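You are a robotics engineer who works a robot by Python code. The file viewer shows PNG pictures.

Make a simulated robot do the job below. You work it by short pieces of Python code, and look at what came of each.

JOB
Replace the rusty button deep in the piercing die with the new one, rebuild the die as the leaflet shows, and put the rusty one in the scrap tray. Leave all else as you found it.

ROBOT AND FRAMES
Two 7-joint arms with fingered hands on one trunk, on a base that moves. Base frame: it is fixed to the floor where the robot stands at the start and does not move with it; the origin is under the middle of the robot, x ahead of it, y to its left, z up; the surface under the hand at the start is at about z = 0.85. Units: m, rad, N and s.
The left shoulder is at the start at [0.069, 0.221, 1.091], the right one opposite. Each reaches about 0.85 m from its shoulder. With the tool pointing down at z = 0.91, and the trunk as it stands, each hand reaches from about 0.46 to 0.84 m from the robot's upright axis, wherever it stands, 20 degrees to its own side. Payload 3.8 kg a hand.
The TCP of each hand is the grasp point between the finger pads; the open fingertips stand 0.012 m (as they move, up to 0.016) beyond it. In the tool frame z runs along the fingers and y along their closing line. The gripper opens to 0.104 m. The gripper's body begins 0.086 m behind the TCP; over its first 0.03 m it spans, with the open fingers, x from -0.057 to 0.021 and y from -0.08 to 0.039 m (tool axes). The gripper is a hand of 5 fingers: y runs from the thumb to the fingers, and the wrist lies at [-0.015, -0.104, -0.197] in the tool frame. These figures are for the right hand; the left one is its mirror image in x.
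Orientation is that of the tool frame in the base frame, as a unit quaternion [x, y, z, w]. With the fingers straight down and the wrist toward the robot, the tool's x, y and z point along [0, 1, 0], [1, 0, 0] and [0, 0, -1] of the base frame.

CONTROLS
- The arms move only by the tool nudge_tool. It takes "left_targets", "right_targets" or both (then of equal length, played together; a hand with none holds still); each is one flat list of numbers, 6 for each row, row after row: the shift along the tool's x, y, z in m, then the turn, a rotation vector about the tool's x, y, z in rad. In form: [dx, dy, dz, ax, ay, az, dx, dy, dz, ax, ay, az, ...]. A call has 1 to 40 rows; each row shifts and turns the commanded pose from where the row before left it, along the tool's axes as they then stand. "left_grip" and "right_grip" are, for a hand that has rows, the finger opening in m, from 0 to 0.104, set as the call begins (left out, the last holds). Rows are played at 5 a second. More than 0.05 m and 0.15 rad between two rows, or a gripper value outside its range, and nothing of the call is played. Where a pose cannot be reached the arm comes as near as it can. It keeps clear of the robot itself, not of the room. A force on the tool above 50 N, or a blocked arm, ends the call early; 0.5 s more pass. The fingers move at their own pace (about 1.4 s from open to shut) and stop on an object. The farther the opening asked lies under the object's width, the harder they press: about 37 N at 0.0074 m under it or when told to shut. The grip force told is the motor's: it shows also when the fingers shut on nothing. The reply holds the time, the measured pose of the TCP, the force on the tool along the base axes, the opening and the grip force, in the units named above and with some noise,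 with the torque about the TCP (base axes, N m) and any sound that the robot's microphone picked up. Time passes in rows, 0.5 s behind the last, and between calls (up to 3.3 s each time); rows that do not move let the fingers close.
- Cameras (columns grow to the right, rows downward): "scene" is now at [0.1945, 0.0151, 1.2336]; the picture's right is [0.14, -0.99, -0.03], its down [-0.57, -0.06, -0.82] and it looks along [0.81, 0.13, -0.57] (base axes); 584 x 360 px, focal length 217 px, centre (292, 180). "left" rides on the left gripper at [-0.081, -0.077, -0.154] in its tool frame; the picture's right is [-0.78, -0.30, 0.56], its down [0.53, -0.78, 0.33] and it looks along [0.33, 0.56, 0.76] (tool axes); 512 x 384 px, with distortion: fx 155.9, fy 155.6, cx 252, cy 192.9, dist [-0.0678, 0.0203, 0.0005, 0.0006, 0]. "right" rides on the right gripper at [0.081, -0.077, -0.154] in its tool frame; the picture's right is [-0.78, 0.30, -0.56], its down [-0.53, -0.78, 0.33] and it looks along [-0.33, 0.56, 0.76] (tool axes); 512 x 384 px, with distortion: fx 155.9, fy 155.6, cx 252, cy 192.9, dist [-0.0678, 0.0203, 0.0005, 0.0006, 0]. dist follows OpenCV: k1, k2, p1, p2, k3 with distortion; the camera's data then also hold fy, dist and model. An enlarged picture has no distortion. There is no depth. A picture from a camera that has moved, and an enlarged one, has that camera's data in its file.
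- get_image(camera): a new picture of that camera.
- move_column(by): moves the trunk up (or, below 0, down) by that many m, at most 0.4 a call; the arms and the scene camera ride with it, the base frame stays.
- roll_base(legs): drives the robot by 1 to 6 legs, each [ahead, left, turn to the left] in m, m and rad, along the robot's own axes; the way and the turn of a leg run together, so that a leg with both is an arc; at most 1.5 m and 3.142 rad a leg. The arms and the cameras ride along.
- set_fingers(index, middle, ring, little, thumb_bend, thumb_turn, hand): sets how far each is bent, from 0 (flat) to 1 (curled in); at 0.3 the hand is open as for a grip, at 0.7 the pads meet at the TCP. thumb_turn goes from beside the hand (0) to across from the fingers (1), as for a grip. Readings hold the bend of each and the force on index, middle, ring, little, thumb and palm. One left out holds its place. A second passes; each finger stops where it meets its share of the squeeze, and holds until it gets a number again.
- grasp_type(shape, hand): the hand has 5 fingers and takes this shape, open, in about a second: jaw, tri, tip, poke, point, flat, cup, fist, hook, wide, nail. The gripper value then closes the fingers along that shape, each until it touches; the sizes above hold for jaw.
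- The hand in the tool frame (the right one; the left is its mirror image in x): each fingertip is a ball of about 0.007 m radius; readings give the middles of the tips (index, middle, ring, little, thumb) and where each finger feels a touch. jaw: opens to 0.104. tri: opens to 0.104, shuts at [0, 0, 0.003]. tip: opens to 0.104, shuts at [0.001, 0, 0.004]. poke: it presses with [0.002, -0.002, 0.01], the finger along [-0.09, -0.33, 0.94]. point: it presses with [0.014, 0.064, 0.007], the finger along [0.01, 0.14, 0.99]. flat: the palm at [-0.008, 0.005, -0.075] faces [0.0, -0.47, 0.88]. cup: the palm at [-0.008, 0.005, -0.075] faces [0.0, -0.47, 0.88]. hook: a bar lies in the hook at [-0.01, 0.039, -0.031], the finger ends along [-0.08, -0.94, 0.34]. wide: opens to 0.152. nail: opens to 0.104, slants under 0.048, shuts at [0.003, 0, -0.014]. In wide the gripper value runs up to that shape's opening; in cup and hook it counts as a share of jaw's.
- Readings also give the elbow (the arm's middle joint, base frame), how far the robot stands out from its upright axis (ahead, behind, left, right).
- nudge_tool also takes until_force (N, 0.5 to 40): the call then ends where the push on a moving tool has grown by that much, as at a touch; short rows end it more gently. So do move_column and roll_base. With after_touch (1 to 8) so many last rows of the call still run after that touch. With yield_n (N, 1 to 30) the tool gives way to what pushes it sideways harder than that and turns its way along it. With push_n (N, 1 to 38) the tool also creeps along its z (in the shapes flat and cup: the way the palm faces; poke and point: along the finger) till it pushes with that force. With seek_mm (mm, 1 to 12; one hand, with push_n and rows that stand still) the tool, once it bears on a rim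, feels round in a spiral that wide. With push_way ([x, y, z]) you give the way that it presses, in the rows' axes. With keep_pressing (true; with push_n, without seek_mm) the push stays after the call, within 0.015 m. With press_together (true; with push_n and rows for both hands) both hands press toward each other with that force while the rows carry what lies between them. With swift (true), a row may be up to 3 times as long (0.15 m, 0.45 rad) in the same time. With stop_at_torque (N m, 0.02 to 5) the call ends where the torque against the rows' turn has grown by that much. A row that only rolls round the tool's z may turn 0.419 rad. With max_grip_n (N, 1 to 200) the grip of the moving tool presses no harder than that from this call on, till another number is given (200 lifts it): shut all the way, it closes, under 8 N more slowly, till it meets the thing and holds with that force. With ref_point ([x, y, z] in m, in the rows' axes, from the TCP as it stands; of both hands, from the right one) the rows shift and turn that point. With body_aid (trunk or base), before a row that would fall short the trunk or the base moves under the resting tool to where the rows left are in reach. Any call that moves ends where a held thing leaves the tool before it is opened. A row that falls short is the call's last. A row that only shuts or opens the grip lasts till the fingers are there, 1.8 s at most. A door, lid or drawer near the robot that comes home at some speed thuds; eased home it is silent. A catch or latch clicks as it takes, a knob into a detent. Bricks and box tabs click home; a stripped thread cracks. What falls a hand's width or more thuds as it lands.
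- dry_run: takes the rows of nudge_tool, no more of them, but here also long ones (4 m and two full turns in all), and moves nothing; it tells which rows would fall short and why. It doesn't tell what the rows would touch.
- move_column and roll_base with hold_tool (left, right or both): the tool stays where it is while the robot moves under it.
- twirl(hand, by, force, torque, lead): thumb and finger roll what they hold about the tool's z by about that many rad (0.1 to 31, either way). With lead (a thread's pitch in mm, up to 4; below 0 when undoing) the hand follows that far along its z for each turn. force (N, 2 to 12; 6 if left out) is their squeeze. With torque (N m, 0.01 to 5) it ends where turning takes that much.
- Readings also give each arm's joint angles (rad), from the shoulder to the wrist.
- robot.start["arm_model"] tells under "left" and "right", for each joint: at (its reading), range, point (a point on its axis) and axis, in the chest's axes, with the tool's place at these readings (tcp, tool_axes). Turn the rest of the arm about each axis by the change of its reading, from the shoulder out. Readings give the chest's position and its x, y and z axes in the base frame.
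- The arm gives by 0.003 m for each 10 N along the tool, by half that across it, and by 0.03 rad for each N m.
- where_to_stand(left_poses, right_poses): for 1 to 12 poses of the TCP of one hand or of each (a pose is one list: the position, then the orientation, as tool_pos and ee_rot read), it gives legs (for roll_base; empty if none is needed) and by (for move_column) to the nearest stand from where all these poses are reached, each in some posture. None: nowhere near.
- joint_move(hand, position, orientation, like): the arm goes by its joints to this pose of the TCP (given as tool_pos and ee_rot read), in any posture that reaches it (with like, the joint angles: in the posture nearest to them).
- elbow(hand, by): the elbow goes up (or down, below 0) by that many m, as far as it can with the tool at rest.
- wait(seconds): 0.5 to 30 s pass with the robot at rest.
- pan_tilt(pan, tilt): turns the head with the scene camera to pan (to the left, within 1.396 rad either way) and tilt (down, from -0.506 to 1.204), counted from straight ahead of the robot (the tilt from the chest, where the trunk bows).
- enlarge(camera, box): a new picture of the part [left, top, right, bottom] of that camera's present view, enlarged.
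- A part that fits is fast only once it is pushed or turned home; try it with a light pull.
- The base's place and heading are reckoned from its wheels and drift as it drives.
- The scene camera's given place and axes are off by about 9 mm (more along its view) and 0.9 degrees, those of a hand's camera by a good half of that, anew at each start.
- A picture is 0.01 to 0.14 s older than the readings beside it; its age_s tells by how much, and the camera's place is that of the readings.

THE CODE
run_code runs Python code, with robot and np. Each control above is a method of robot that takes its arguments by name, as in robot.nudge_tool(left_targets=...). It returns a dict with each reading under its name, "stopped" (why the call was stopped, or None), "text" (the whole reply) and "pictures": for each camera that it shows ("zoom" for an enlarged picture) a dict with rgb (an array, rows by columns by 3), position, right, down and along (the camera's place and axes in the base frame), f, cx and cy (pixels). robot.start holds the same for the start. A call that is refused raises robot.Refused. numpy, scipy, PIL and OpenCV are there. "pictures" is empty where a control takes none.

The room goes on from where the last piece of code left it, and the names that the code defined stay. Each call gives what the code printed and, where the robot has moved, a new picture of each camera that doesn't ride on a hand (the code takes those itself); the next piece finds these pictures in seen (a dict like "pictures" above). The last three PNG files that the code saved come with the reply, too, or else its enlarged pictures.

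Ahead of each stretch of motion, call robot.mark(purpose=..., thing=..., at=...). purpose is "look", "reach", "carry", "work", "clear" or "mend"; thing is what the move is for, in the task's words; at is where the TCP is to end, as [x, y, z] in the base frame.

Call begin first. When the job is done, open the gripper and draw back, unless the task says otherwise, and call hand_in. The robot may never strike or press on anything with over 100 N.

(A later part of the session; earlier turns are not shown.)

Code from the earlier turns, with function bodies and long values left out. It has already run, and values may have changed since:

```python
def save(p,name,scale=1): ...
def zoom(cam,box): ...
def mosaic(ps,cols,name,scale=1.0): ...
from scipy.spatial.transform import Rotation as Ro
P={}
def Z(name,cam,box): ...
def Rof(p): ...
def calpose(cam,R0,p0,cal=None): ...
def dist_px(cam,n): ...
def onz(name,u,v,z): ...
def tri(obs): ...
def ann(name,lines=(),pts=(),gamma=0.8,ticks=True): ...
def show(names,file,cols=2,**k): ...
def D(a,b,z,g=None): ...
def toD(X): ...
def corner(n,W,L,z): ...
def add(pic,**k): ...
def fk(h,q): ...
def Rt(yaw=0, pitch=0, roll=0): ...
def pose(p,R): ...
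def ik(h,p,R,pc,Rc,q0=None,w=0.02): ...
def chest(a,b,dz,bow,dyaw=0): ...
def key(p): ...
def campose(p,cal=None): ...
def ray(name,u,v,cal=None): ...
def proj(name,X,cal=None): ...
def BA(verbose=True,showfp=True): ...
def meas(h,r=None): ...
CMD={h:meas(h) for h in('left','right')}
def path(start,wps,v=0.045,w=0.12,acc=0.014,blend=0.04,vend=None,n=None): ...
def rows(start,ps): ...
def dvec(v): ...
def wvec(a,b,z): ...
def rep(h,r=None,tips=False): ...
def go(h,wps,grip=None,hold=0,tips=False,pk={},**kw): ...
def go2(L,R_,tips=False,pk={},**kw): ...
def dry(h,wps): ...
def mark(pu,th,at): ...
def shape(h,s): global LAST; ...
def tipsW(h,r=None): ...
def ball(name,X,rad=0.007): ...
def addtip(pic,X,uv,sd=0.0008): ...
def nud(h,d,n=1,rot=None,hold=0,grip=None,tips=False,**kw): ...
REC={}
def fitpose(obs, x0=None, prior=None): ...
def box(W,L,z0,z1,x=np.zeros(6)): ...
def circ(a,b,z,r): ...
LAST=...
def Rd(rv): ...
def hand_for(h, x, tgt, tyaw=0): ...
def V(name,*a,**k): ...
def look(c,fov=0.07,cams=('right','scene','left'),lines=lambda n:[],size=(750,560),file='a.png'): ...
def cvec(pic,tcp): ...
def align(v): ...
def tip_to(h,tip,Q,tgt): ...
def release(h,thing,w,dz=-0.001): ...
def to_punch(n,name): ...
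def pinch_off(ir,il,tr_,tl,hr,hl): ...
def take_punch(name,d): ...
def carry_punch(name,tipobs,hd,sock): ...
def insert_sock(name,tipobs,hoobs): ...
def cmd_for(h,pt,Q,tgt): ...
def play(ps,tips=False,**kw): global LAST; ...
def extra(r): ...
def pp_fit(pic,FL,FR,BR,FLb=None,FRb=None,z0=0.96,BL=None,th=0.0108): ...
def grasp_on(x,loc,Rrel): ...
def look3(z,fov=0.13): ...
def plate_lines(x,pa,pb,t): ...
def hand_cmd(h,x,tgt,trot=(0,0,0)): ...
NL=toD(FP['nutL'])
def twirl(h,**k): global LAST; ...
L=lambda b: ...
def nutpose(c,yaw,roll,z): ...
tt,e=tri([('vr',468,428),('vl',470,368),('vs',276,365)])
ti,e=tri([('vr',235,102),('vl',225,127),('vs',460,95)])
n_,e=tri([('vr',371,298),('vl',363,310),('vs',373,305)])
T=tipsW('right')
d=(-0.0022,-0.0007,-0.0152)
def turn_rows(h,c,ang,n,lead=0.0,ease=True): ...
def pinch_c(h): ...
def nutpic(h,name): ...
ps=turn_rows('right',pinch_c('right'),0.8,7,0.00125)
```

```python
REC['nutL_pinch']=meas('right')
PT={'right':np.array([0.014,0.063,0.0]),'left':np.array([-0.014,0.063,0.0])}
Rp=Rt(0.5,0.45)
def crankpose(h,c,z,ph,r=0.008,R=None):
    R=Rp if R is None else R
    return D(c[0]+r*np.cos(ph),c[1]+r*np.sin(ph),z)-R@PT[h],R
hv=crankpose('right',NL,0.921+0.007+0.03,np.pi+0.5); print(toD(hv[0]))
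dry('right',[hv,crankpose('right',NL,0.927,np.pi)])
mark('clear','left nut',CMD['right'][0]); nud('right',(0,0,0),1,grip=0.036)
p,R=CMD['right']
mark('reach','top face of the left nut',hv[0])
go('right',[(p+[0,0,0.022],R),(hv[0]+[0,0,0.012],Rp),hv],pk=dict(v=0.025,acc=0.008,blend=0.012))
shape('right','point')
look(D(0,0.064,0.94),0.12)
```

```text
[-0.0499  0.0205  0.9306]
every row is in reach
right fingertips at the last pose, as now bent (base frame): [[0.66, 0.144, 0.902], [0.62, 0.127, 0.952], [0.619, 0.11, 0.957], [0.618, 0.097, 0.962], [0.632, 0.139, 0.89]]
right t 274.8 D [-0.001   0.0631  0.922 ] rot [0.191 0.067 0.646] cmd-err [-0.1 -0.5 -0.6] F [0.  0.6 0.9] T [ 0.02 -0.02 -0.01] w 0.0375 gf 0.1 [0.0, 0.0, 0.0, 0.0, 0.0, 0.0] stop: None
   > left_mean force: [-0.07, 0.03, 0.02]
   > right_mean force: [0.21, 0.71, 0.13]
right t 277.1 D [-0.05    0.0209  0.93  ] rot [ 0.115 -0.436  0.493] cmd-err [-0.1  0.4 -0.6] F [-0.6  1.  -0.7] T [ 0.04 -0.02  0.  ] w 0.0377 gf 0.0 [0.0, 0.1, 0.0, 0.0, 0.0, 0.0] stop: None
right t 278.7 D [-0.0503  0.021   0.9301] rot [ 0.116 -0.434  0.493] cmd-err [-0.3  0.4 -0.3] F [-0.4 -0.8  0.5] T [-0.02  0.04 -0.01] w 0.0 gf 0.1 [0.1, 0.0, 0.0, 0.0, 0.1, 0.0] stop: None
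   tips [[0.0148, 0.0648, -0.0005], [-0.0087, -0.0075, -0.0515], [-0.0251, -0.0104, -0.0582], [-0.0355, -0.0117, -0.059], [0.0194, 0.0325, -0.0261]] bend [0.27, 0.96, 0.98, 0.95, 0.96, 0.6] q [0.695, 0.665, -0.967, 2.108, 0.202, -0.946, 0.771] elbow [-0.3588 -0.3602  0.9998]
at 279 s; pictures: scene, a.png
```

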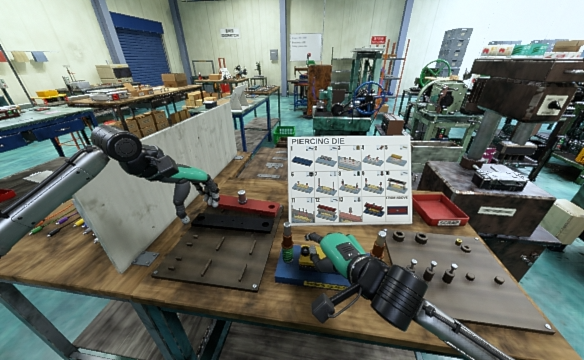

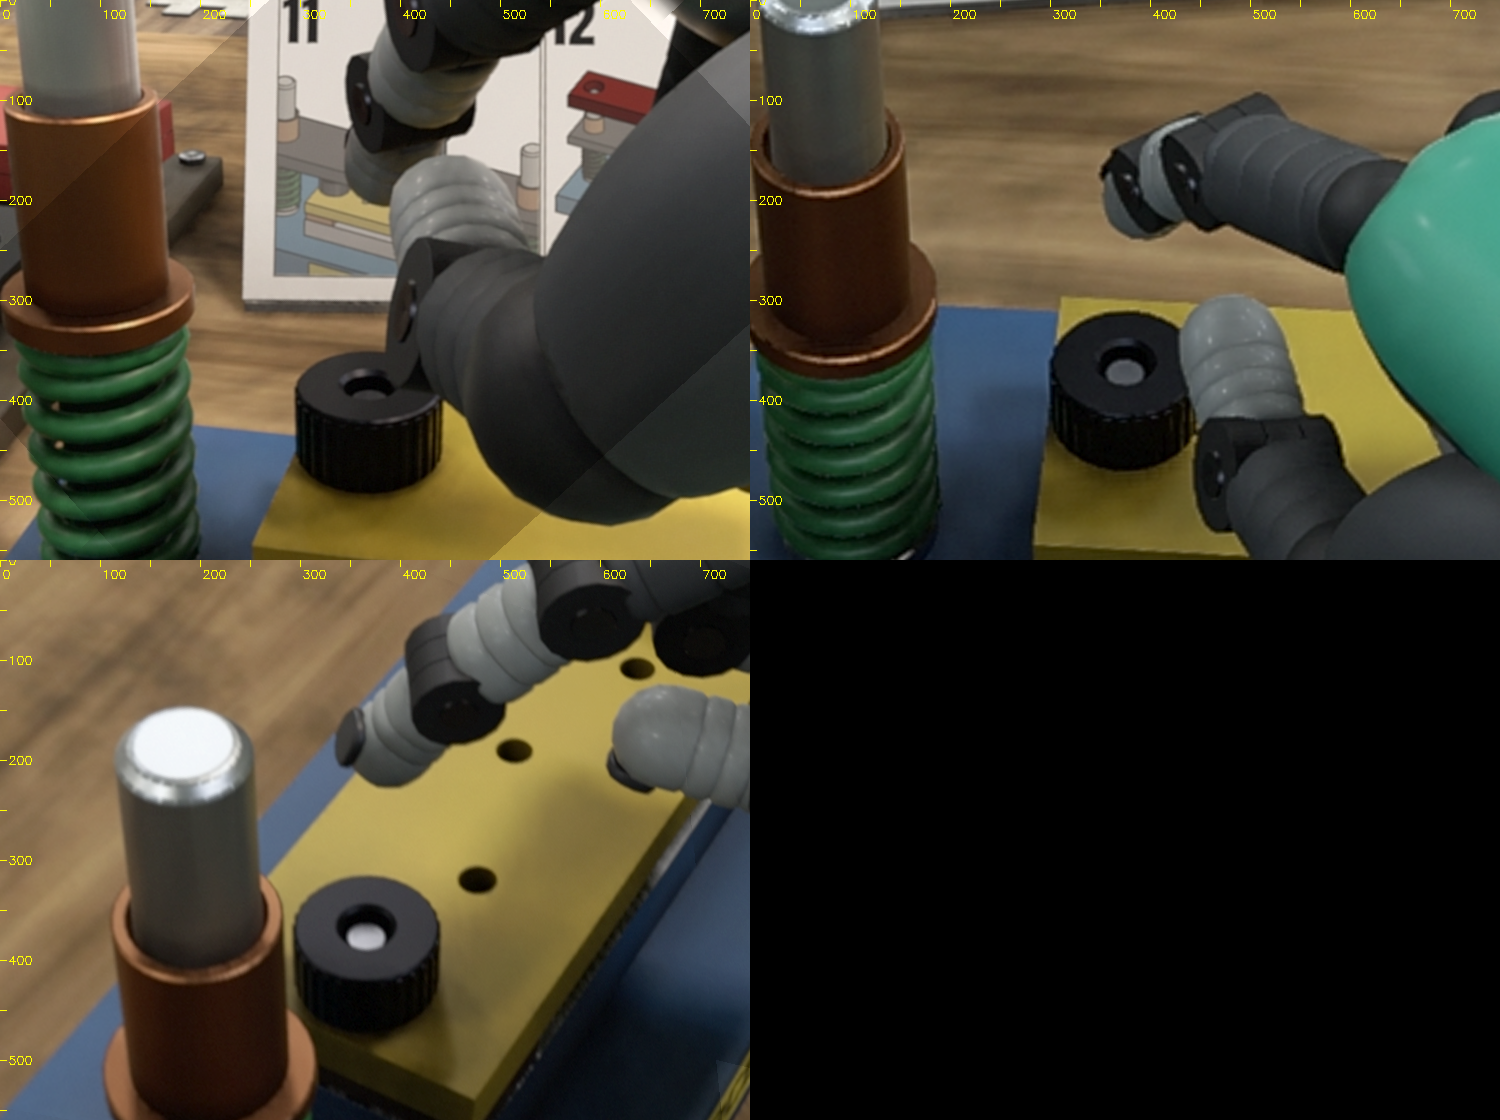

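```python
ti,e=tri([('vr',384,166),('vl',390,185),('vs',388,201)]); print('index',toD(ti),e)
n_,e=tri([('vr',368,381),('vl',366,363),('vs',373,358)]); print('nut',toD(n_),e)
tt,e=tri([('vr',440,205),('vl',660,175),('vs',480,343)]); print('thumb',toD(tt),e)
print(toD(tipsW('right')[0]))
V('n7','scene',D(0,0.06,0.915),0.06,maxtiles=4); V('n8','left',D(0,0.064,0.915),0.05,maxtiles=4);V('n9','right',D(0,0.064,0.915),0.05,maxtiles=4)
mosaic([ann(n,lines=L(.064)+[circ(0,.064,.907,.012)],gamma=.5) for n in ('n5','n7','n8','n9')],2,'a.png')
```

```text
index [-0.0018  0.0621  0.9599] [0.0003 0.0002 0.0004]
nut [0.0011 0.065  0.9207] [0.0005 0.0001 0.0006]
thumb [-0.0396  0.0473  0.9689] [0.0012 0.0007 0.0014]
[-0.0063  0.062   0.9585]
at 279 s; pictures: a.png
```

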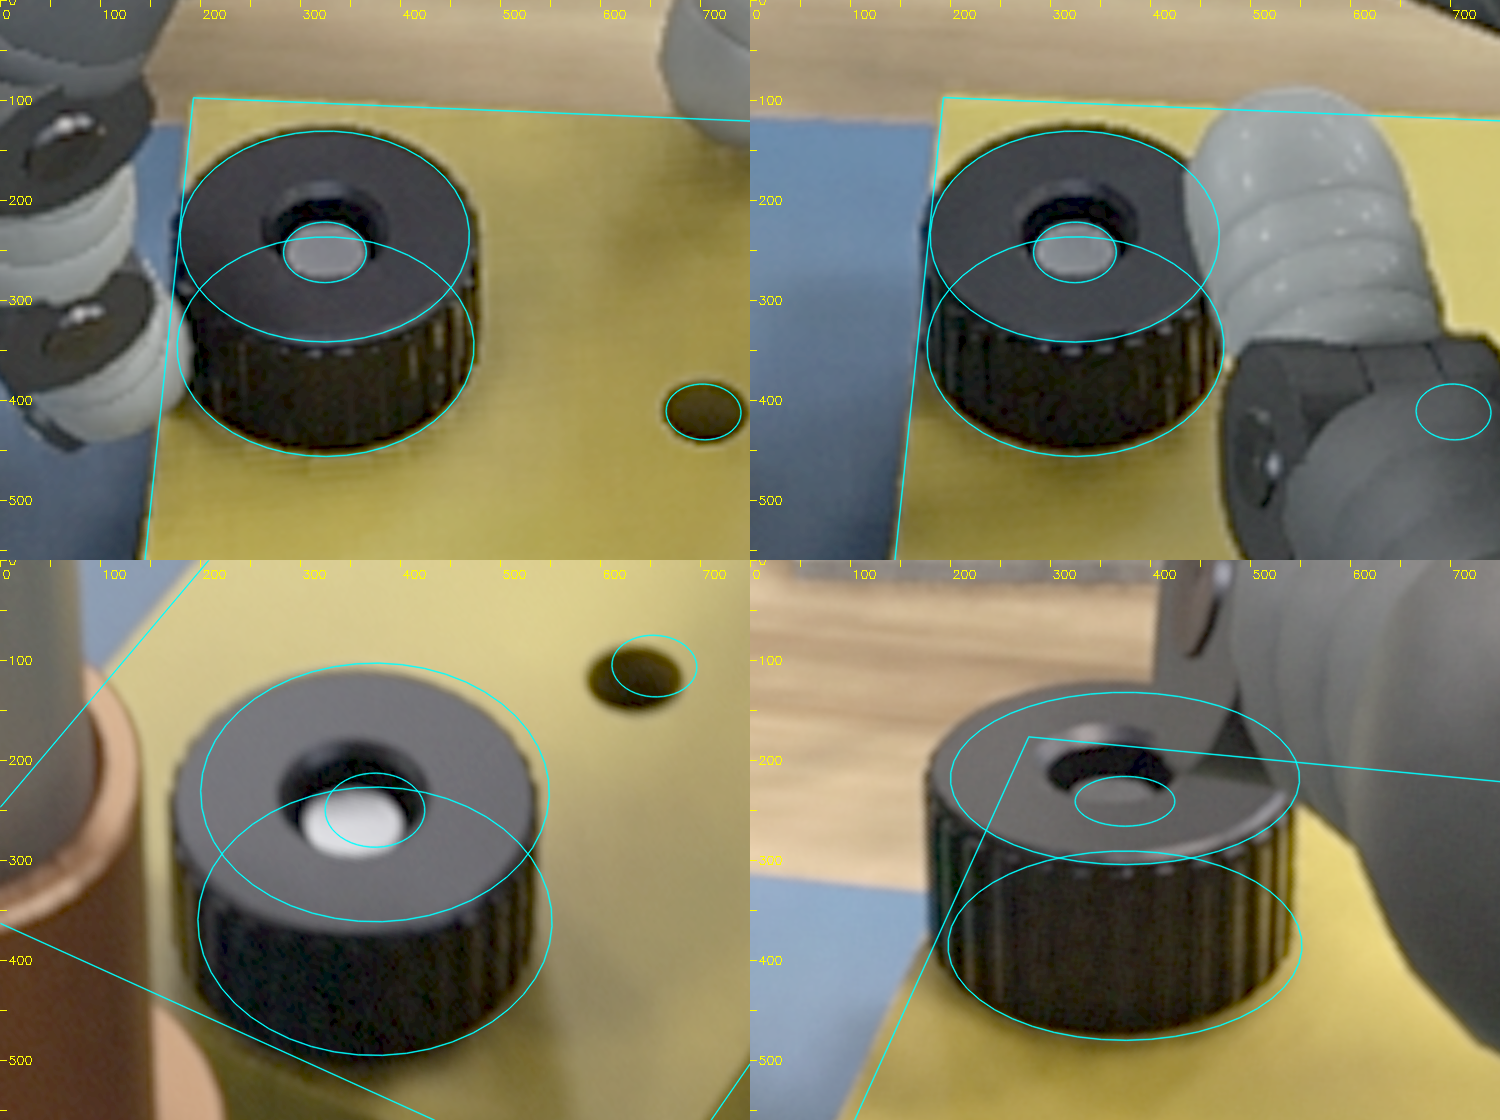

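```python
d=dvec(n_-ti); CK={}
p,R=CMD['right']; CK['c']=p+wvec(d[0],d[1],0); CK['ph']=-0.75*np.pi; CK['r']=0.008
def ck_pos(ph,z,r=None):
    r=CK['r'] if r is None else r
    q=CK['c']+wvec(r*np.cos(ph),r*np.sin(ph),0); q[2]=z; return q
q=ck_pos(CK['ph'],p[2]-0.026); mark('reach','top face of the left nut',q+[0,0,-0.006])
go('right',[(q,R),(q+[0,0,-0.011],R)],pk=dict(v=0.005,acc=0.004,blend=0.003),until_force=2.5,tips=True)
def crank(h,turns,push=5,per=10,lead=0.001):
    p,R=CMD[h]; n=int(round(abs(turns)*per)); ph0=CK['ph']
    ps=[(ck_pos(ph0+2*np.pi*turns*(k+1)/n,p[2]+lead*turns*(k+1)/n),R) for k in range(n)]
    CK['ph']=ph0+2*np.pi*turns
    return play({h:ps},tips=True,push_n=push,push_way=[float(v) for v in R.T@np.array([0,0,-1.])])
look(D(0,0.064,0.922),0.06)
```

```text
right t 281.0 D [-0.0533  0.0184  0.8983] rot [ 0.118 -0.438  0.492] cmd-err [-0.6  0.5  4.9] F [-0.5 -0.4  1.4] T [ 0.06 -0.05 -0.03] w 0.0 gf 0.0 [1.6, 0.0, 0.1, 0.0, 0.0, 0.0] stop: stopped in row 8 (right hand): the force on the tool changed by as much as was asked; the commanded pose now lies on the row's line, as far along as the tool got
   tips [[0.0139, 0.0631, -0.0003], [-0.0091, -0.007, -0.0573], [-0.0247, -0.0098, -0.0627], [-0.0372, -0.0096, -0.0661], [0.0168, 0.0303, -0.0269]] bend [0.29, 1.0, 1.0, 1.0, 0.98, 0.88] q [0.623, 0.667, -0.979, 2.072, 0.122, -0.871, 0.792] elbow [-0.3748 -0.361   0.9887]
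   > right_touch: [[0.0137, 0.0611, 0.005], -, -, -, -]
at 281 s; pictures: scene, a.png
```

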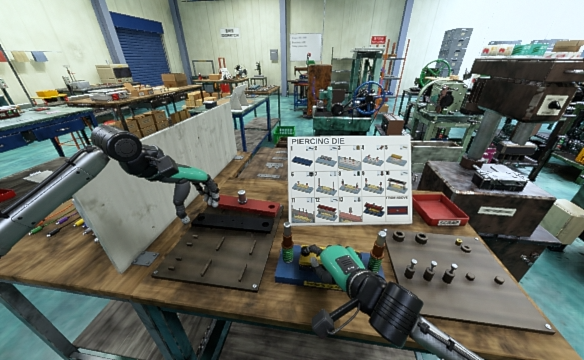

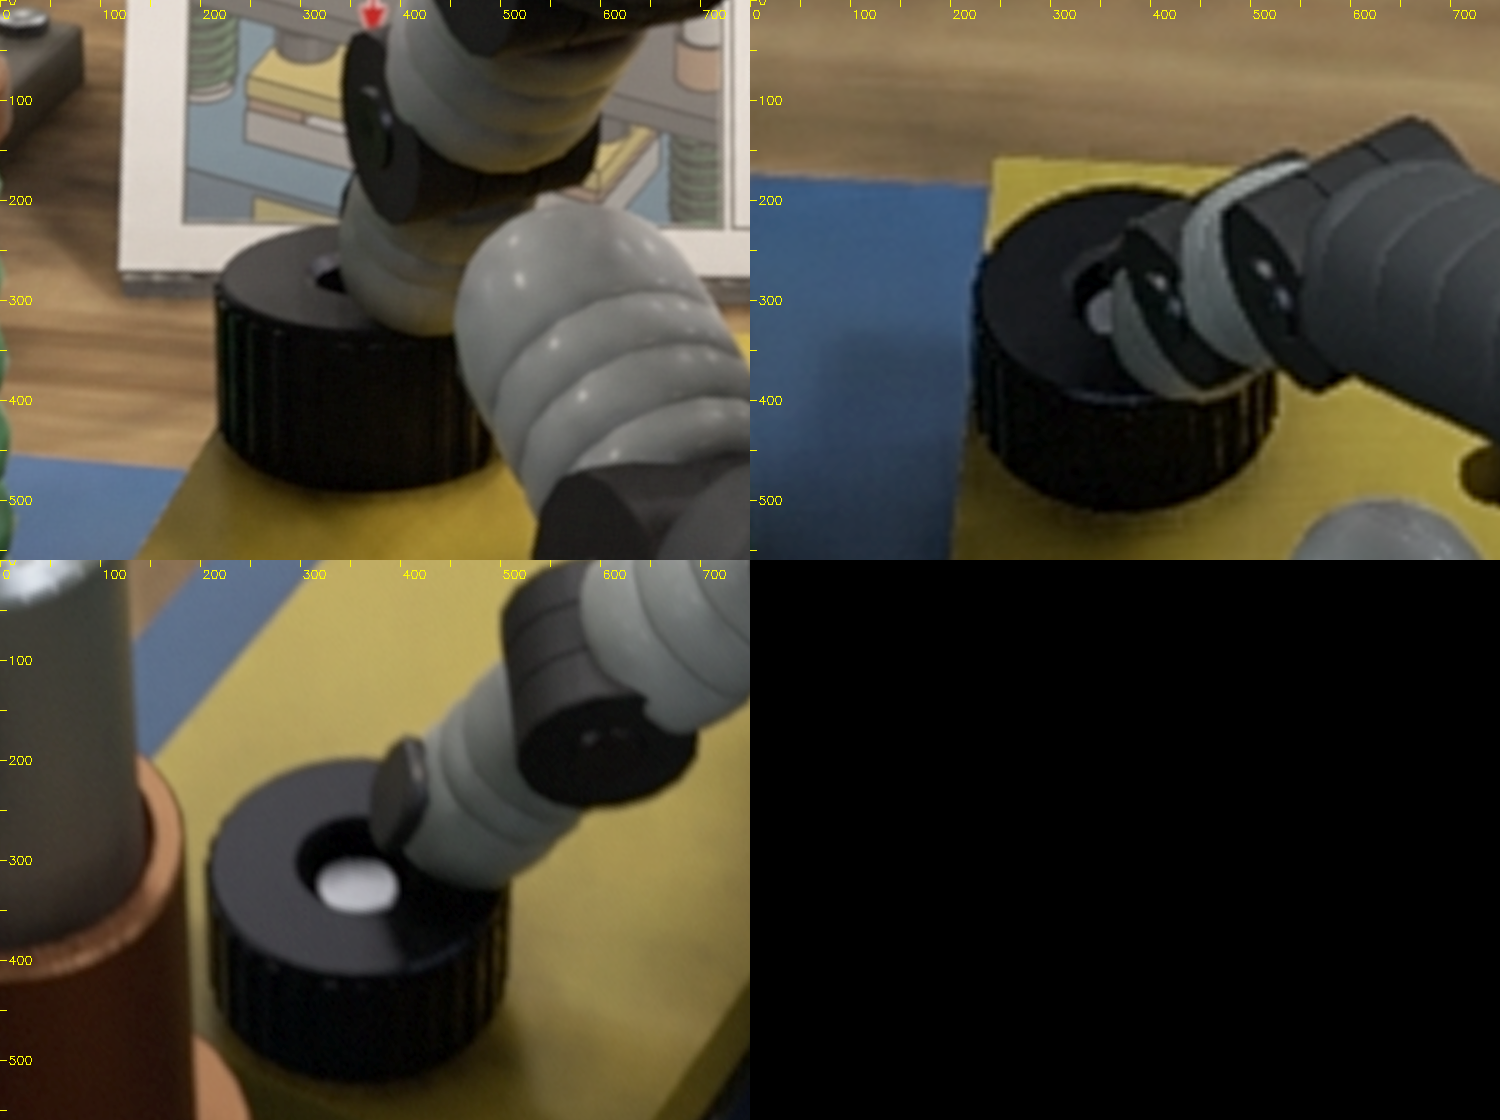

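```python
mark('work','undo the left nut',CMD['right'][0]+[0,0,0.002])
crank('right',2,push=5,per=12)
look(D(0,0.064,0.922),0.06,lines=lambda n:[circ(0,.064,.920,.0115)])
```

```text
right t 286.4 D [-0.0515  0.0186  0.8963] rot [ 0.118 -0.446  0.496] cmd-err [ 1.2  0.8 -4. ] F [1.8 2.6 4.3] T [ 0.12 -0.17  0.05] w 0.0 gf 0.0 [4.3, 0.1, 0.0, 0.0, 0.1, 0.0] stop: None
   tips [[0.0174, 0.0655, -0.0014], [-0.0091, -0.007, -0.0573], [-0.0247, -0.0098, -0.0627], [-0.0372, -0.0096, -0.0661], [0.0168, 0.0303, -0.0269]] bend [0.26, 1.0, 1.0, 1.0, 0.98, 0.88] q [0.604, 0.66, -0.967, 2.065, 0.112, -0.853, 0.778] elbow [-0.3778 -0.3587  0.9839]
   > right_touch: [[0.0171, 0.0632, 0.003], -, -, -, -]
at 286 s; pictures: scene, a.png
```

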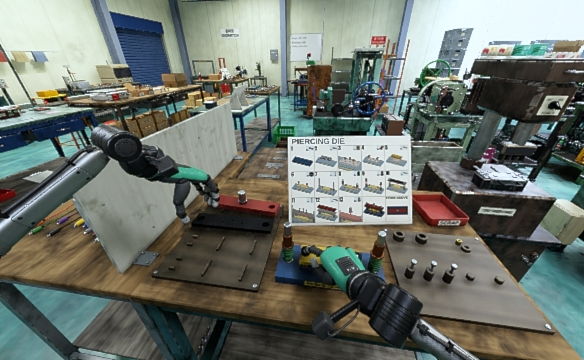

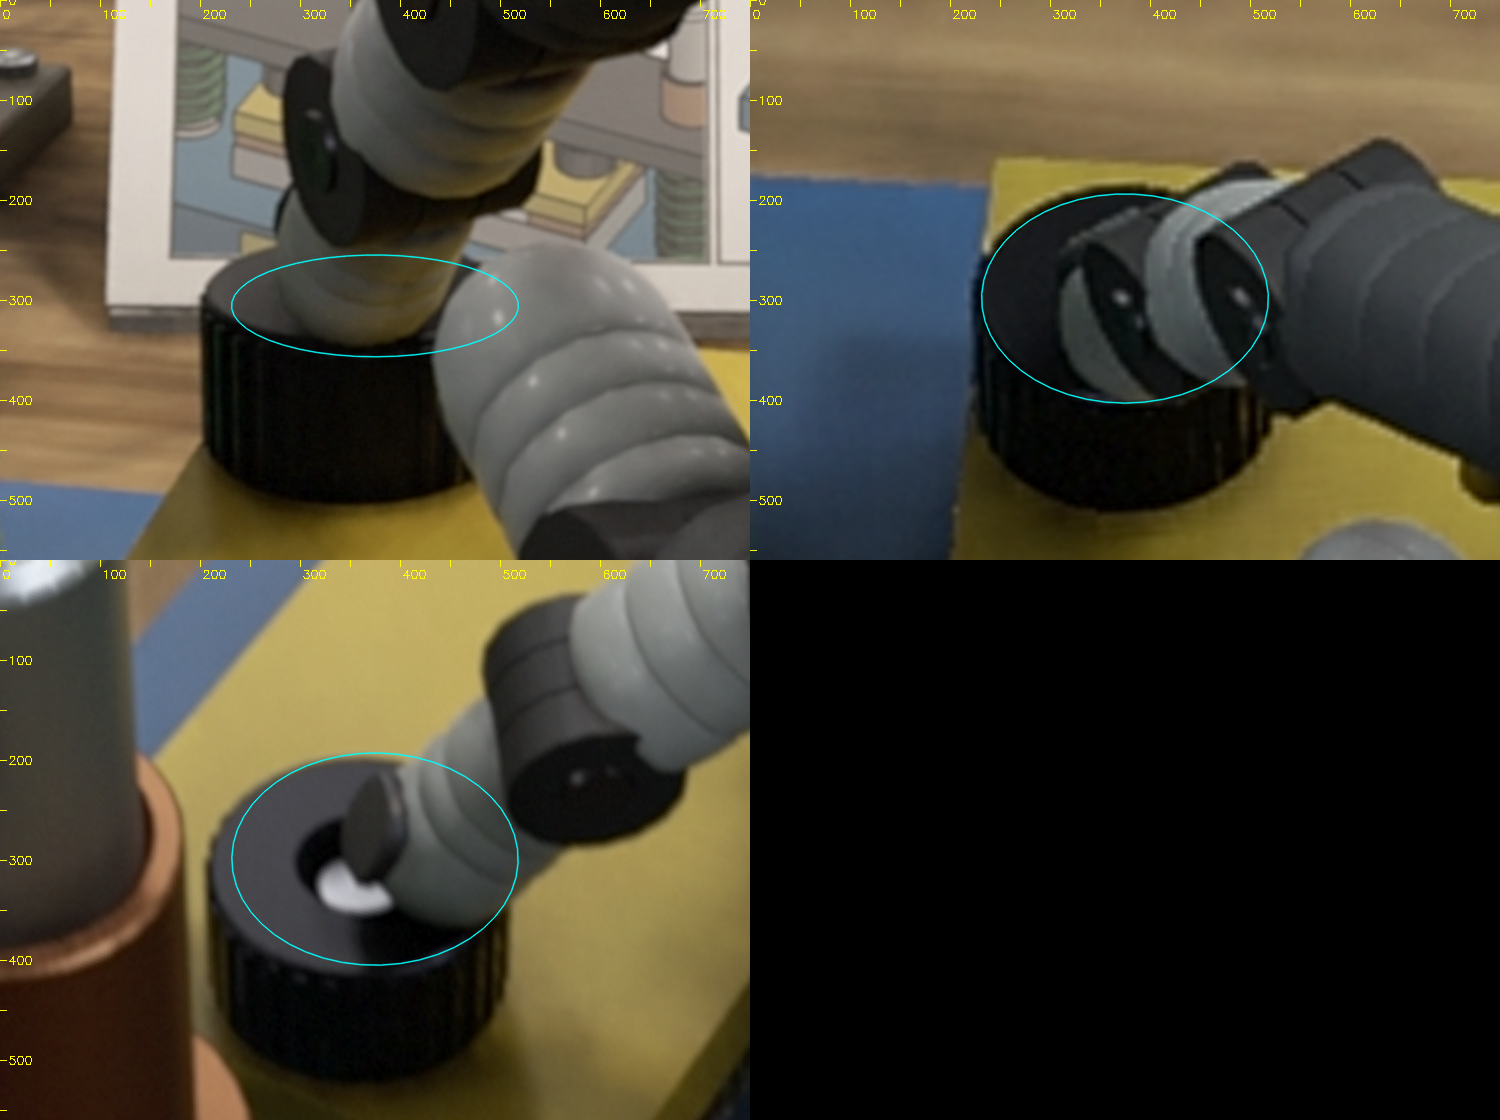

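```python
def edge_y(name,xs,y0,y1,sign):
    g=P[name]['rgb'].astype(float).mean(2); out=[]
    for x_ in xs:
        c=g[y0:y1,x_-4:x_+5].mean(1); hi,lo=(c[:4].mean(),c[-4:].mean()); m=(hi+lo)/2
        i=np.where((c[:-1]-m)*(c[1:]-m)<=0)[0]
        i=i[0]; out.append(y0+i+(c[i]-m)/(c[i]-c[i+1]))
    return np.mean(out)
for n in ('n1','n5','n7'):
    top=edge_y(n,range(305,346,10),110,145,1); bot=edge_y(n,range(305,346,10),432,470,1); ref=edge_y(n,range(230,300,10),80,115,1)
    print(n,round(top,2),round(bot,2),round(ref,2),'top-ref',round(top-ref,2),'bot-ref',round(bot-ref,2))
print((proj('n7',D(0,.064,.92))-proj('n7',D(0,.064,.921))))
```

```text
n1 124.97 454.91 95.97 top-ref 28.99 bot-ref 358.94
n5 124.87 454.14 98.18 top-ref 26.69 bot-ref 355.96
n7 122.42 452.0 96.7 top-ref 25.72 bot-ref 355.31
[0.063  8.6107]
at 286 s; pictures: none, as the robot has not moved
```

```python
V('m0','left',D(0,0.064,0.915),0.05,maxtiles=4)
CK['c']=CK['c']+wvec(-0.0018,-0.001,0); CK['r']=0.0105
mark('work','undo the left nut',CMD['right'][0]+[0,0,0.002])
crank('right',2,push=11,per=14,lead=0.0)
V('m1','left',D(0,0.064,0.915),0.05,maxtiles=4)
V('vr','right',D(0,0.064,0.922),0.06,maxtiles=4); V('vs','scene',D(0,0.064,0.922),0.06,maxtiles=4)
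mosaic([ann(n,lines=[circ(0,.064,.920,.0115)],gamma=.55) for n in ('vr','vs','m0','m1')],2,'a.png')
```

```text
right t 292.5 D [-0.0569  0.0159  0.895 ] rot [ 0.124 -0.466  0.493] cmd-err [-0.5  0.8 -1.3] F [-0.1  0.5 10.8] T [ 0.5  -0.53  0.02] w 0.0 gf 0.1 [11.8, 0.1, 0.0, 0.0, 0.0, 0.0] stop: None
   tips [[0.0193, 0.0618, 0.0], [-0.0091, -0.007, -0.0573], [-0.0247, -0.0098, -0.0627], [-0.0372, -0.0096, -0.0661], [0.0168, 0.0303, -0.0269]] bend [0.29, 1.0, 1.0, 1.0, 0.98, 0.88] q [0.559, 0.665, -0.941, 2.077, 0.082, -0.827, 0.778] elbow [-0.3882 -0.3598  0.9832]
   > right_touch: [[0.0219, 0.0661, 0.0052], -, -, -, -]
at 293 s; pictures: scene, a.png
```

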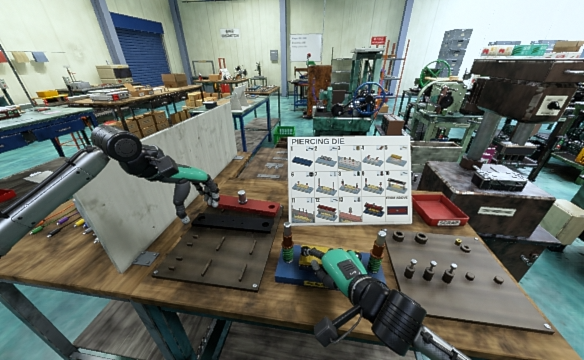

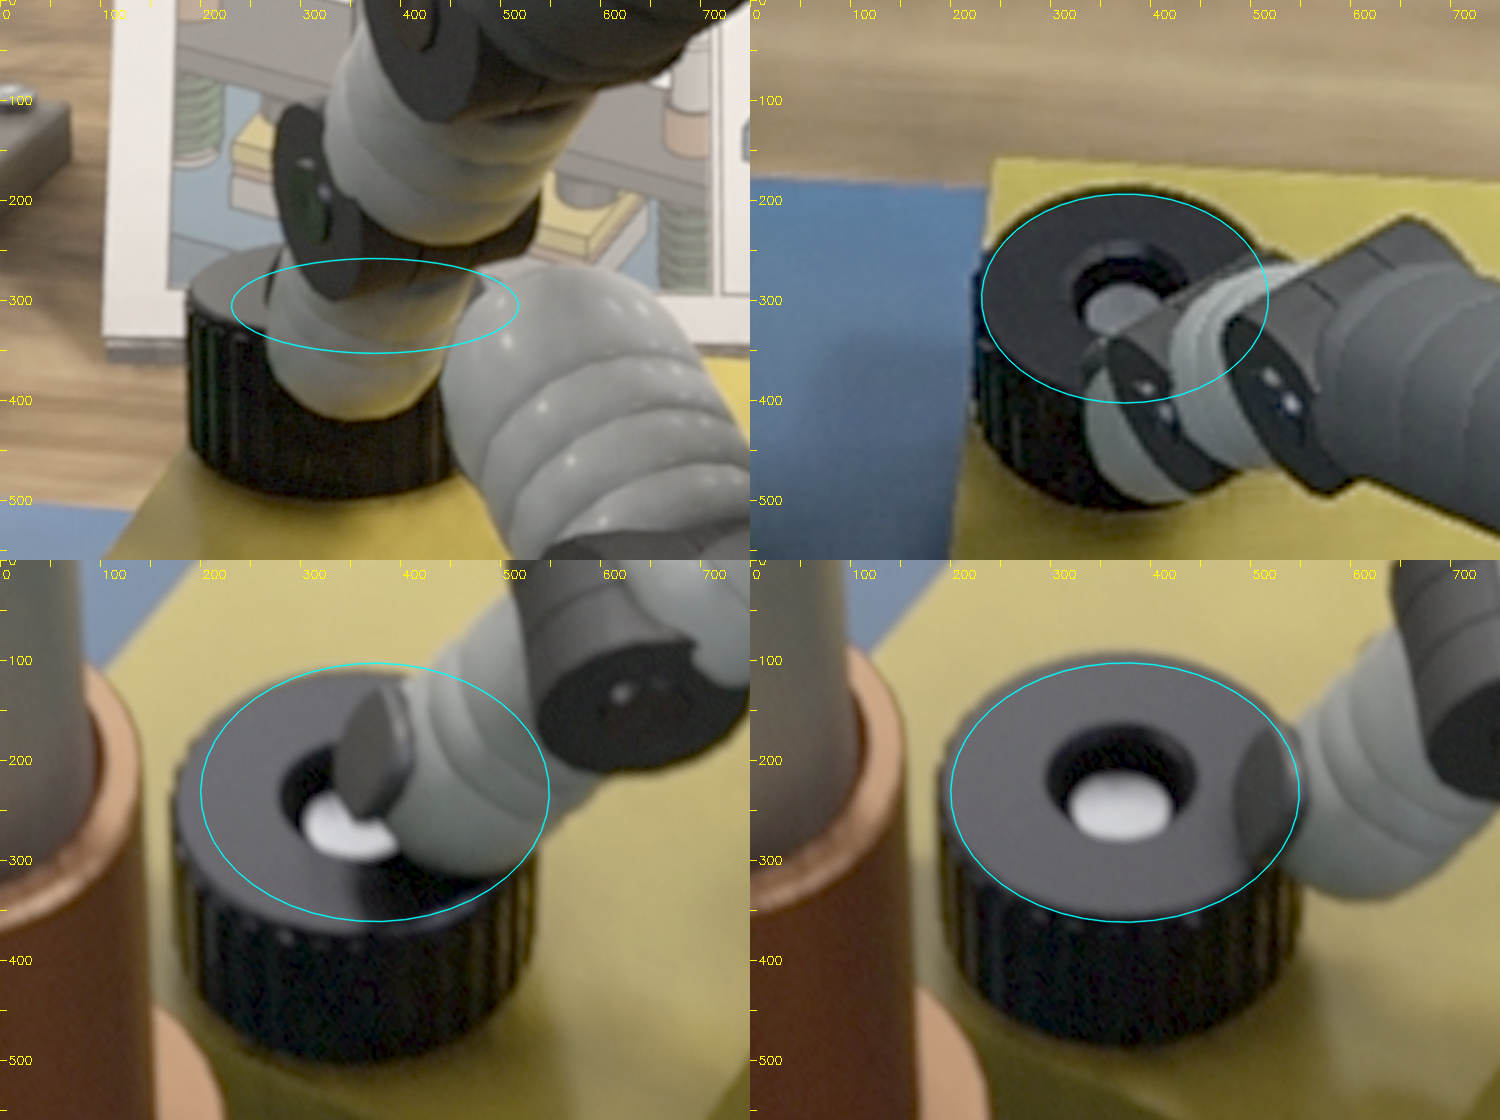

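```python
CMD['right']=meas('right'); p,R=CMD['right']
hv=nutpose(NL,-0.8,0.2,0.936)
mark('mend','left nut, back to the pinch',hv[0])
go('right',[(p+wvec(-0.002,-0.001,0.04),R)],pk=dict(v=0.02,acc=0.008))
shape('right','tip')
go('right',[(D(-0.02,0.045,0.958),Rt(0.1,0.15,0.1)),(D(0,0.06,0.955),Rt(-0.5,0,0.2)),hv],grip=0.036,pk=dict(v=0.025,acc=0.007,blend=0.03),tips=True)
look(D(0,0.064,0.925),0.09)
```

```text
right t 293.8 D [-0.057   0.0144  0.9273] rot [ 0.109 -0.439  0.49 ] cmd-err [ 1.8 -0.5 -7.7] F [ 0.9  0.8 -0.6] T [-0.01 -0.01  0.01] w 0.0 gf 0.1 [0.1, 0.0, 0.0, 0.0, 0.0, 0.0] stop: None
right t 294.7 D [-0.0573  0.0147  0.9272] rot [ 0.109 -0.439  0.49 ] cmd-err [ 0.9 -0.  -5.1] F [ 0.1  0.  -0.5] T [-0.02 -0.02  0.  ] w 0.0995 gf 0.1 [0.0, 0.0, 0.0, 0.0, 0.1, 0.0] stop: None
   tips [[0.0017, 0.0591, 0.0019], [-0.009, -0.0045, -0.0487], [-0.0251, -0.0065, -0.0563], [-0.0364, -0.0093, -0.0625], [0.0011, -0.056, 0.0037]] bend [0.3, 0.94, 0.95, 0.97, 0.32, 0.95] q [0.623, 0.668, -0.922, 2.138, 0.178, -0.942, 0.74] elbow [-0.3754 -0.3604  0.9906]
right t 298.4 D [0.0021 0.063  0.9334] rot [ 0.175 -0.07  -0.798] cmd-err [ 2.4 -0.3 -6. ] F [-0.7 -0.2  0.6] T [ 0.03 -0.03 -0.01] w 0.0334 gf 0.1 [0.0, 0.0, 0.0, 0.1, 0.0, 0.0] stop: None
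   tips [[-0.0004, 0.0252, 0.0041], [-0.0081, -0.0046, -0.0463], [-0.0251, -0.0065, -0.0563], [-0.0361, -0.0081, -0.0611], [-0.0006, -0.0261, 0.0034]] bend [0.55, 0.93, 0.95, 0.96, 0.57, 1.0] q [0.986, -0.038, -0.958, 1.424, 0.028, -1.902, 1.677] elbow [-0.2731 -0.1628  1.0237]
at 298 s; pictures: scene, a.png
```

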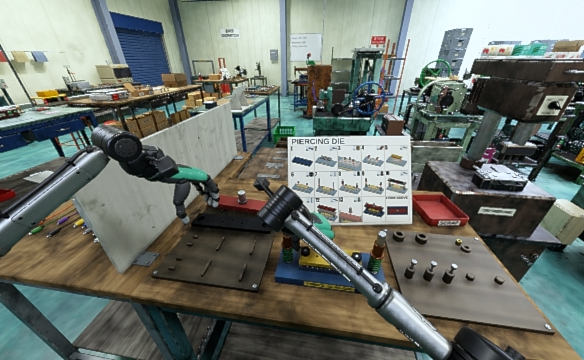

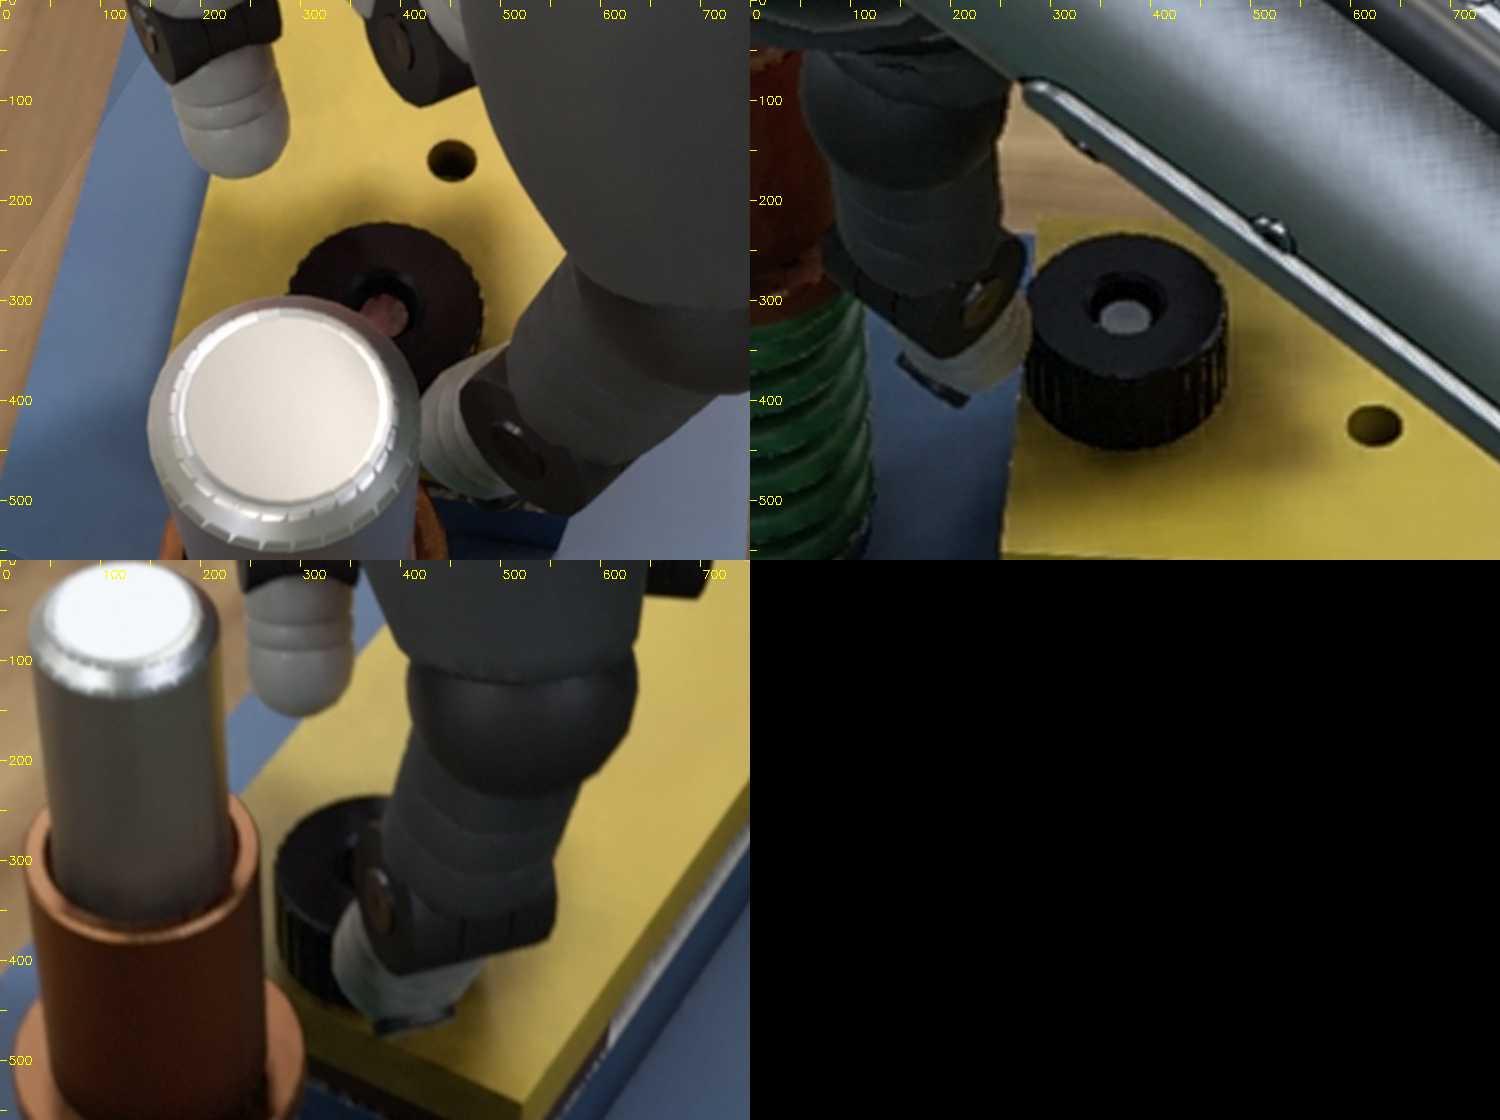

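```python
CMD['right']=meas('right')
NUT={'right':dict(c=np.array([-0.0015,0.0648]),z=0.9183,tilt=0.2,PC=np.array([0.0005,-0.001,0.0035]),lo=-0.8,hi=0.9,turned=0.0,pitch=0.001)}
def npose(h,yaw,dz=0):
    N=NUT[h]; R=Rt(yaw,0,N['tilt']); return D(N['c'][0],N['c'][1],N['z']+dz)-R@N['PC'],R
def raw(h,ps,**kw):
    global LAST
    r=robot.nudge_tool(**{h+'_targets':rows(CMD[h],ps)},**kw); LAST=r
    p,R=meas(h)
    if r['stopped']: CMD[h]=(p,R); print('STOP',r['stopped'])
    else: CMD[h]=ps[-1]
    return r
def brief(h,tag):
    p,R=meas(h); r=LAST
    print(tag,'t',r['time_s'],'yaw %.2f'%dvec(Ro.from_matrix(R@Rt(0,0,NUT[h]['tilt']).T).as_rotvec())[2],'err',(dvec(p-CMD[h][0])*1000).round(1),'F',dvec(r[h+'_force']).round(1),'Tz %.2f'%r[h+'_wrist_torque'][2],'w',r[h+'_width'],'ff',r[h+'_finger forces'][0],r[h+'_finger forces'][4],r.get('sound',''), [v for k,v in r.items() if 'sound' in k or 'heard' in k])
def ease(n): s=np.arange(1,n+1)/n; return 0.55*s+0.45*(0.5-0.5*np.cos(np.pi*s))
def stroke(h,y0,y1,pull=0.0,n=8,grip_n=15,**kw):
    N=NUT[h]; dz=N['pitch']*(y1-y0)/(2*np.pi)
    ps=[npose(h,y0)]+[npose(h,y0+(y1-y0)*s,dz*s+pull*max(0,(s-0.6)/0.4)) for s in ease(n)]
    r=raw(h,ps,**{h+'_grip':0.0},max_grip_n=grip_n,swift=True,**kw); brief(h,'turn')
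    N['z']+=dz; N['turned']+=y1-y0
    return r
def back(h,y0,y1,n=6,w=0.034):
    p,R=CMD[h]; dz=p[2]-npose(h,y0)[0][2]
    ps=[(p,R)]+[npose(h,y0+(y1-y0)*s,dz*max(0,1-2*s)) for s in ease(n)]
    r=raw(h,ps,**{h+'_grip':w},swift=True); brief(h,'back'); return r
q=npose('right',-0.8); print(toD(q[0]))
mark('reach','left nut',q[0])
go('right',[q],pk=dict(v=0.005,acc=0.004),until_force=4); CMD['right']=q if not LAST['stopped'] else CMD['right']
mark('work','undo the left nut',q[0])
stroke('right',-0.8,0.9,pull=0.0015)
V('vs','scene',D(0,0.08,0.94),0.12,maxtiles=4); V('vr','right',D(0,0.075,0.93),0.1,maxtiles=4); V('vl','left',D(0,0.08,0.95),0.14,maxtiles=4); show(['vr','vs','vl'],'a.png',2,gamma=.6)
```

```text
[-0.0017  0.0633  0.9216]
right t 299.4 D [-0.002   0.0626  0.9218] rot [ 0.179 -0.076 -0.797] cmd-err [-0.3 -0.6  0.2] F [0.  0.2 0.9] T [-0.01 -0.03  0.01] w 0.0334 gf 0.1 [0.0, 0.0, 0.1, 0.1, 0.1, 0.0] stop: None
turn t 302.5 yaw 0.90 err [-0.8 -0.6 -1.2] F [-0.5 -1.7 -2. ] Tz -0.05 w 0.0154 ff 13.2 15.4  []
at 302 s; pictures: scene, a.png
```

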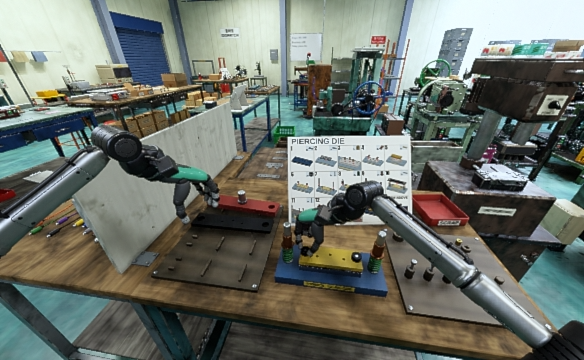

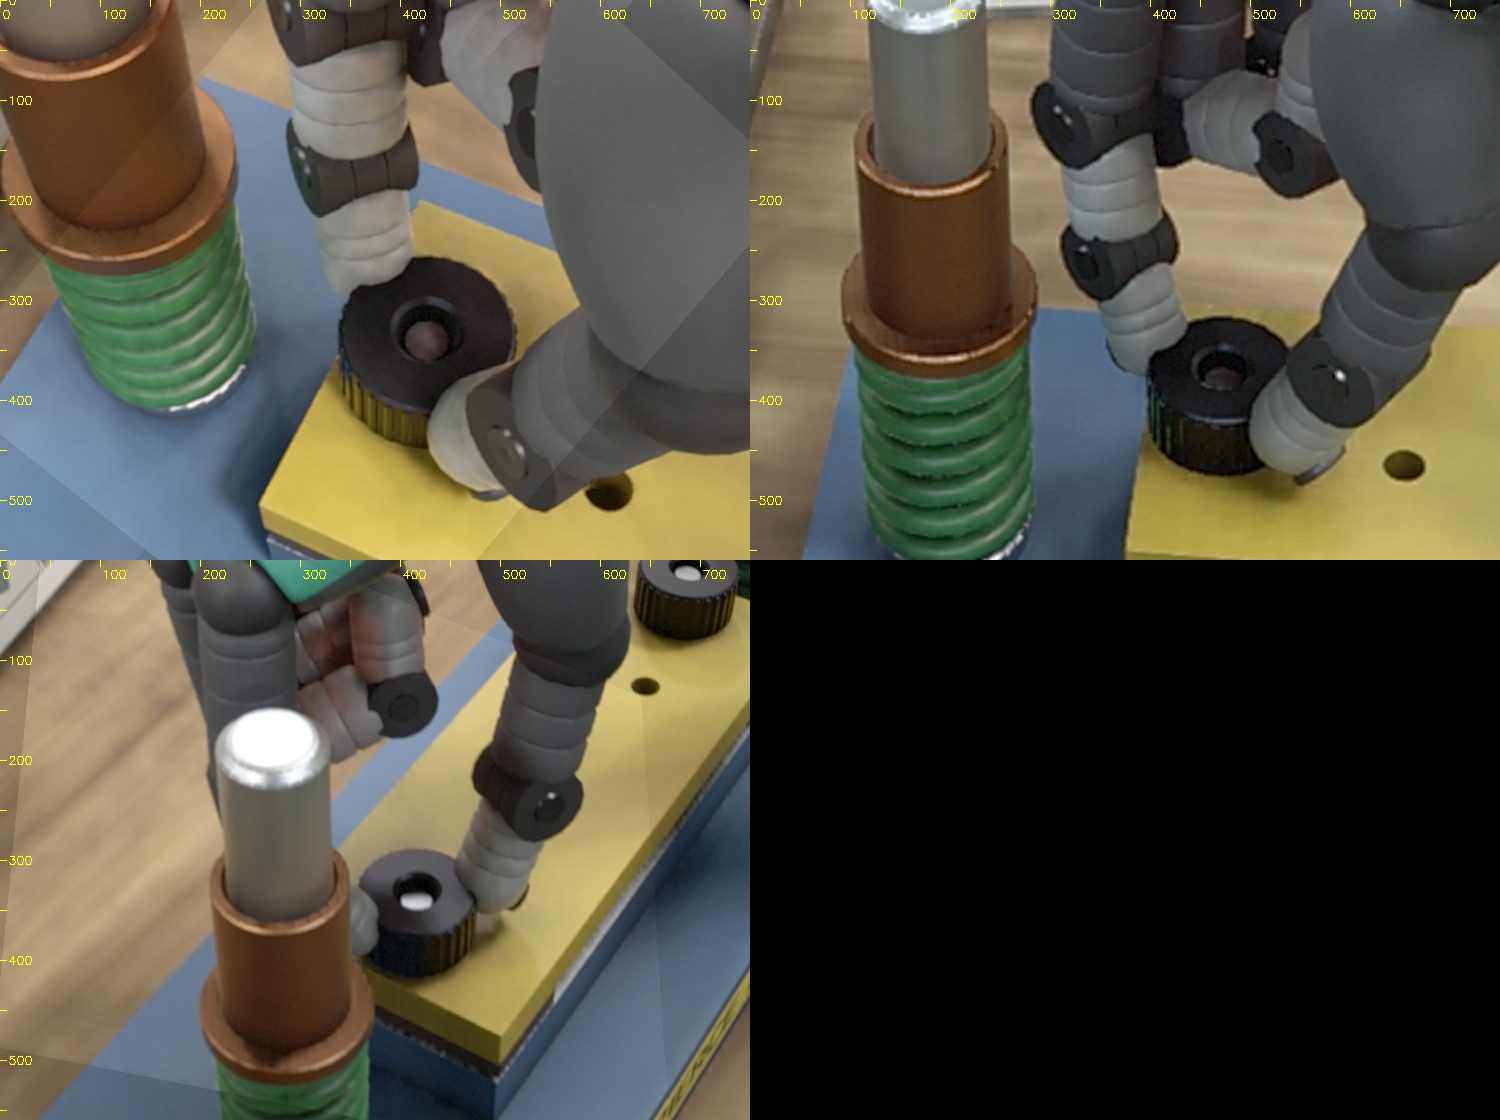

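```python
def darkblob(name,uv,rad,thr=None):
    g=P[name]['rgb'].astype(float).mean(2); u,v=int(uv[0]),int(uv[1]); w=g[max(0,v-rad):v+rad,max(0,u-rad):u+rad]
    t=(np.median(np.r_[w[0],w[-1],w[:,0],w[:,-1]])+w.min())/2 if thr is None else thr
    from scipy import ndimage as ni
    lab,n=ni.label(w<t); k=np.argmax(ni.sum(w<t,lab,range(1,n+1)))+1
    cy_,cx_=ni.center_of_mass(lab==k); return np.array([max(0,u-rad)+cx_+.5,max(0,v-rad)+cy_+.5])
def nut_h(name,sg):
    ref=D(-0.005,sg*0.0333,0.9065); q=proj(name,ref); off=darkblob(name,q,55)-q
    c=proj(name,circ(0,sg*0.064,0.907,0.012))+off; i=np.argmax(c[:,1]); s=(proj(name,D(0,sg*.064,.907))-proj(name,D(0,sg*.064,.908)))[1]
    return off,c[i],s
for n in ('n1','n7'):
    off,c,s=nut_h(n,1); print(n,off,c,s,(c[1]-edge_y(n,[int(c[0])-10,int(c[0])],432,470,1))/s)
V('m2','scene',D(0,0.06,0.915),0.06,maxtiles=4); off,c,s=nut_h('m2',1); print(off,c,s)
mosaic([ann(n,lines=L(.064)+[circ(0,.064,.907,.012)],gamma=.5) for n in ('n7','m2')],2,'a.png')
```

```text
n1 [ 0.8655 -0.2622] [326.9202 456.2412] 8.320246013098426 0.14885638026276946
n7 [ 41.2475 -29.1003] [367.4412 427.4002] 8.336584811231887 -2.685564573873614
[ 2.0744 -0.3629] [328.1347 456.1239] 8.328572709682703
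at 302 s; pictures: a.png
```

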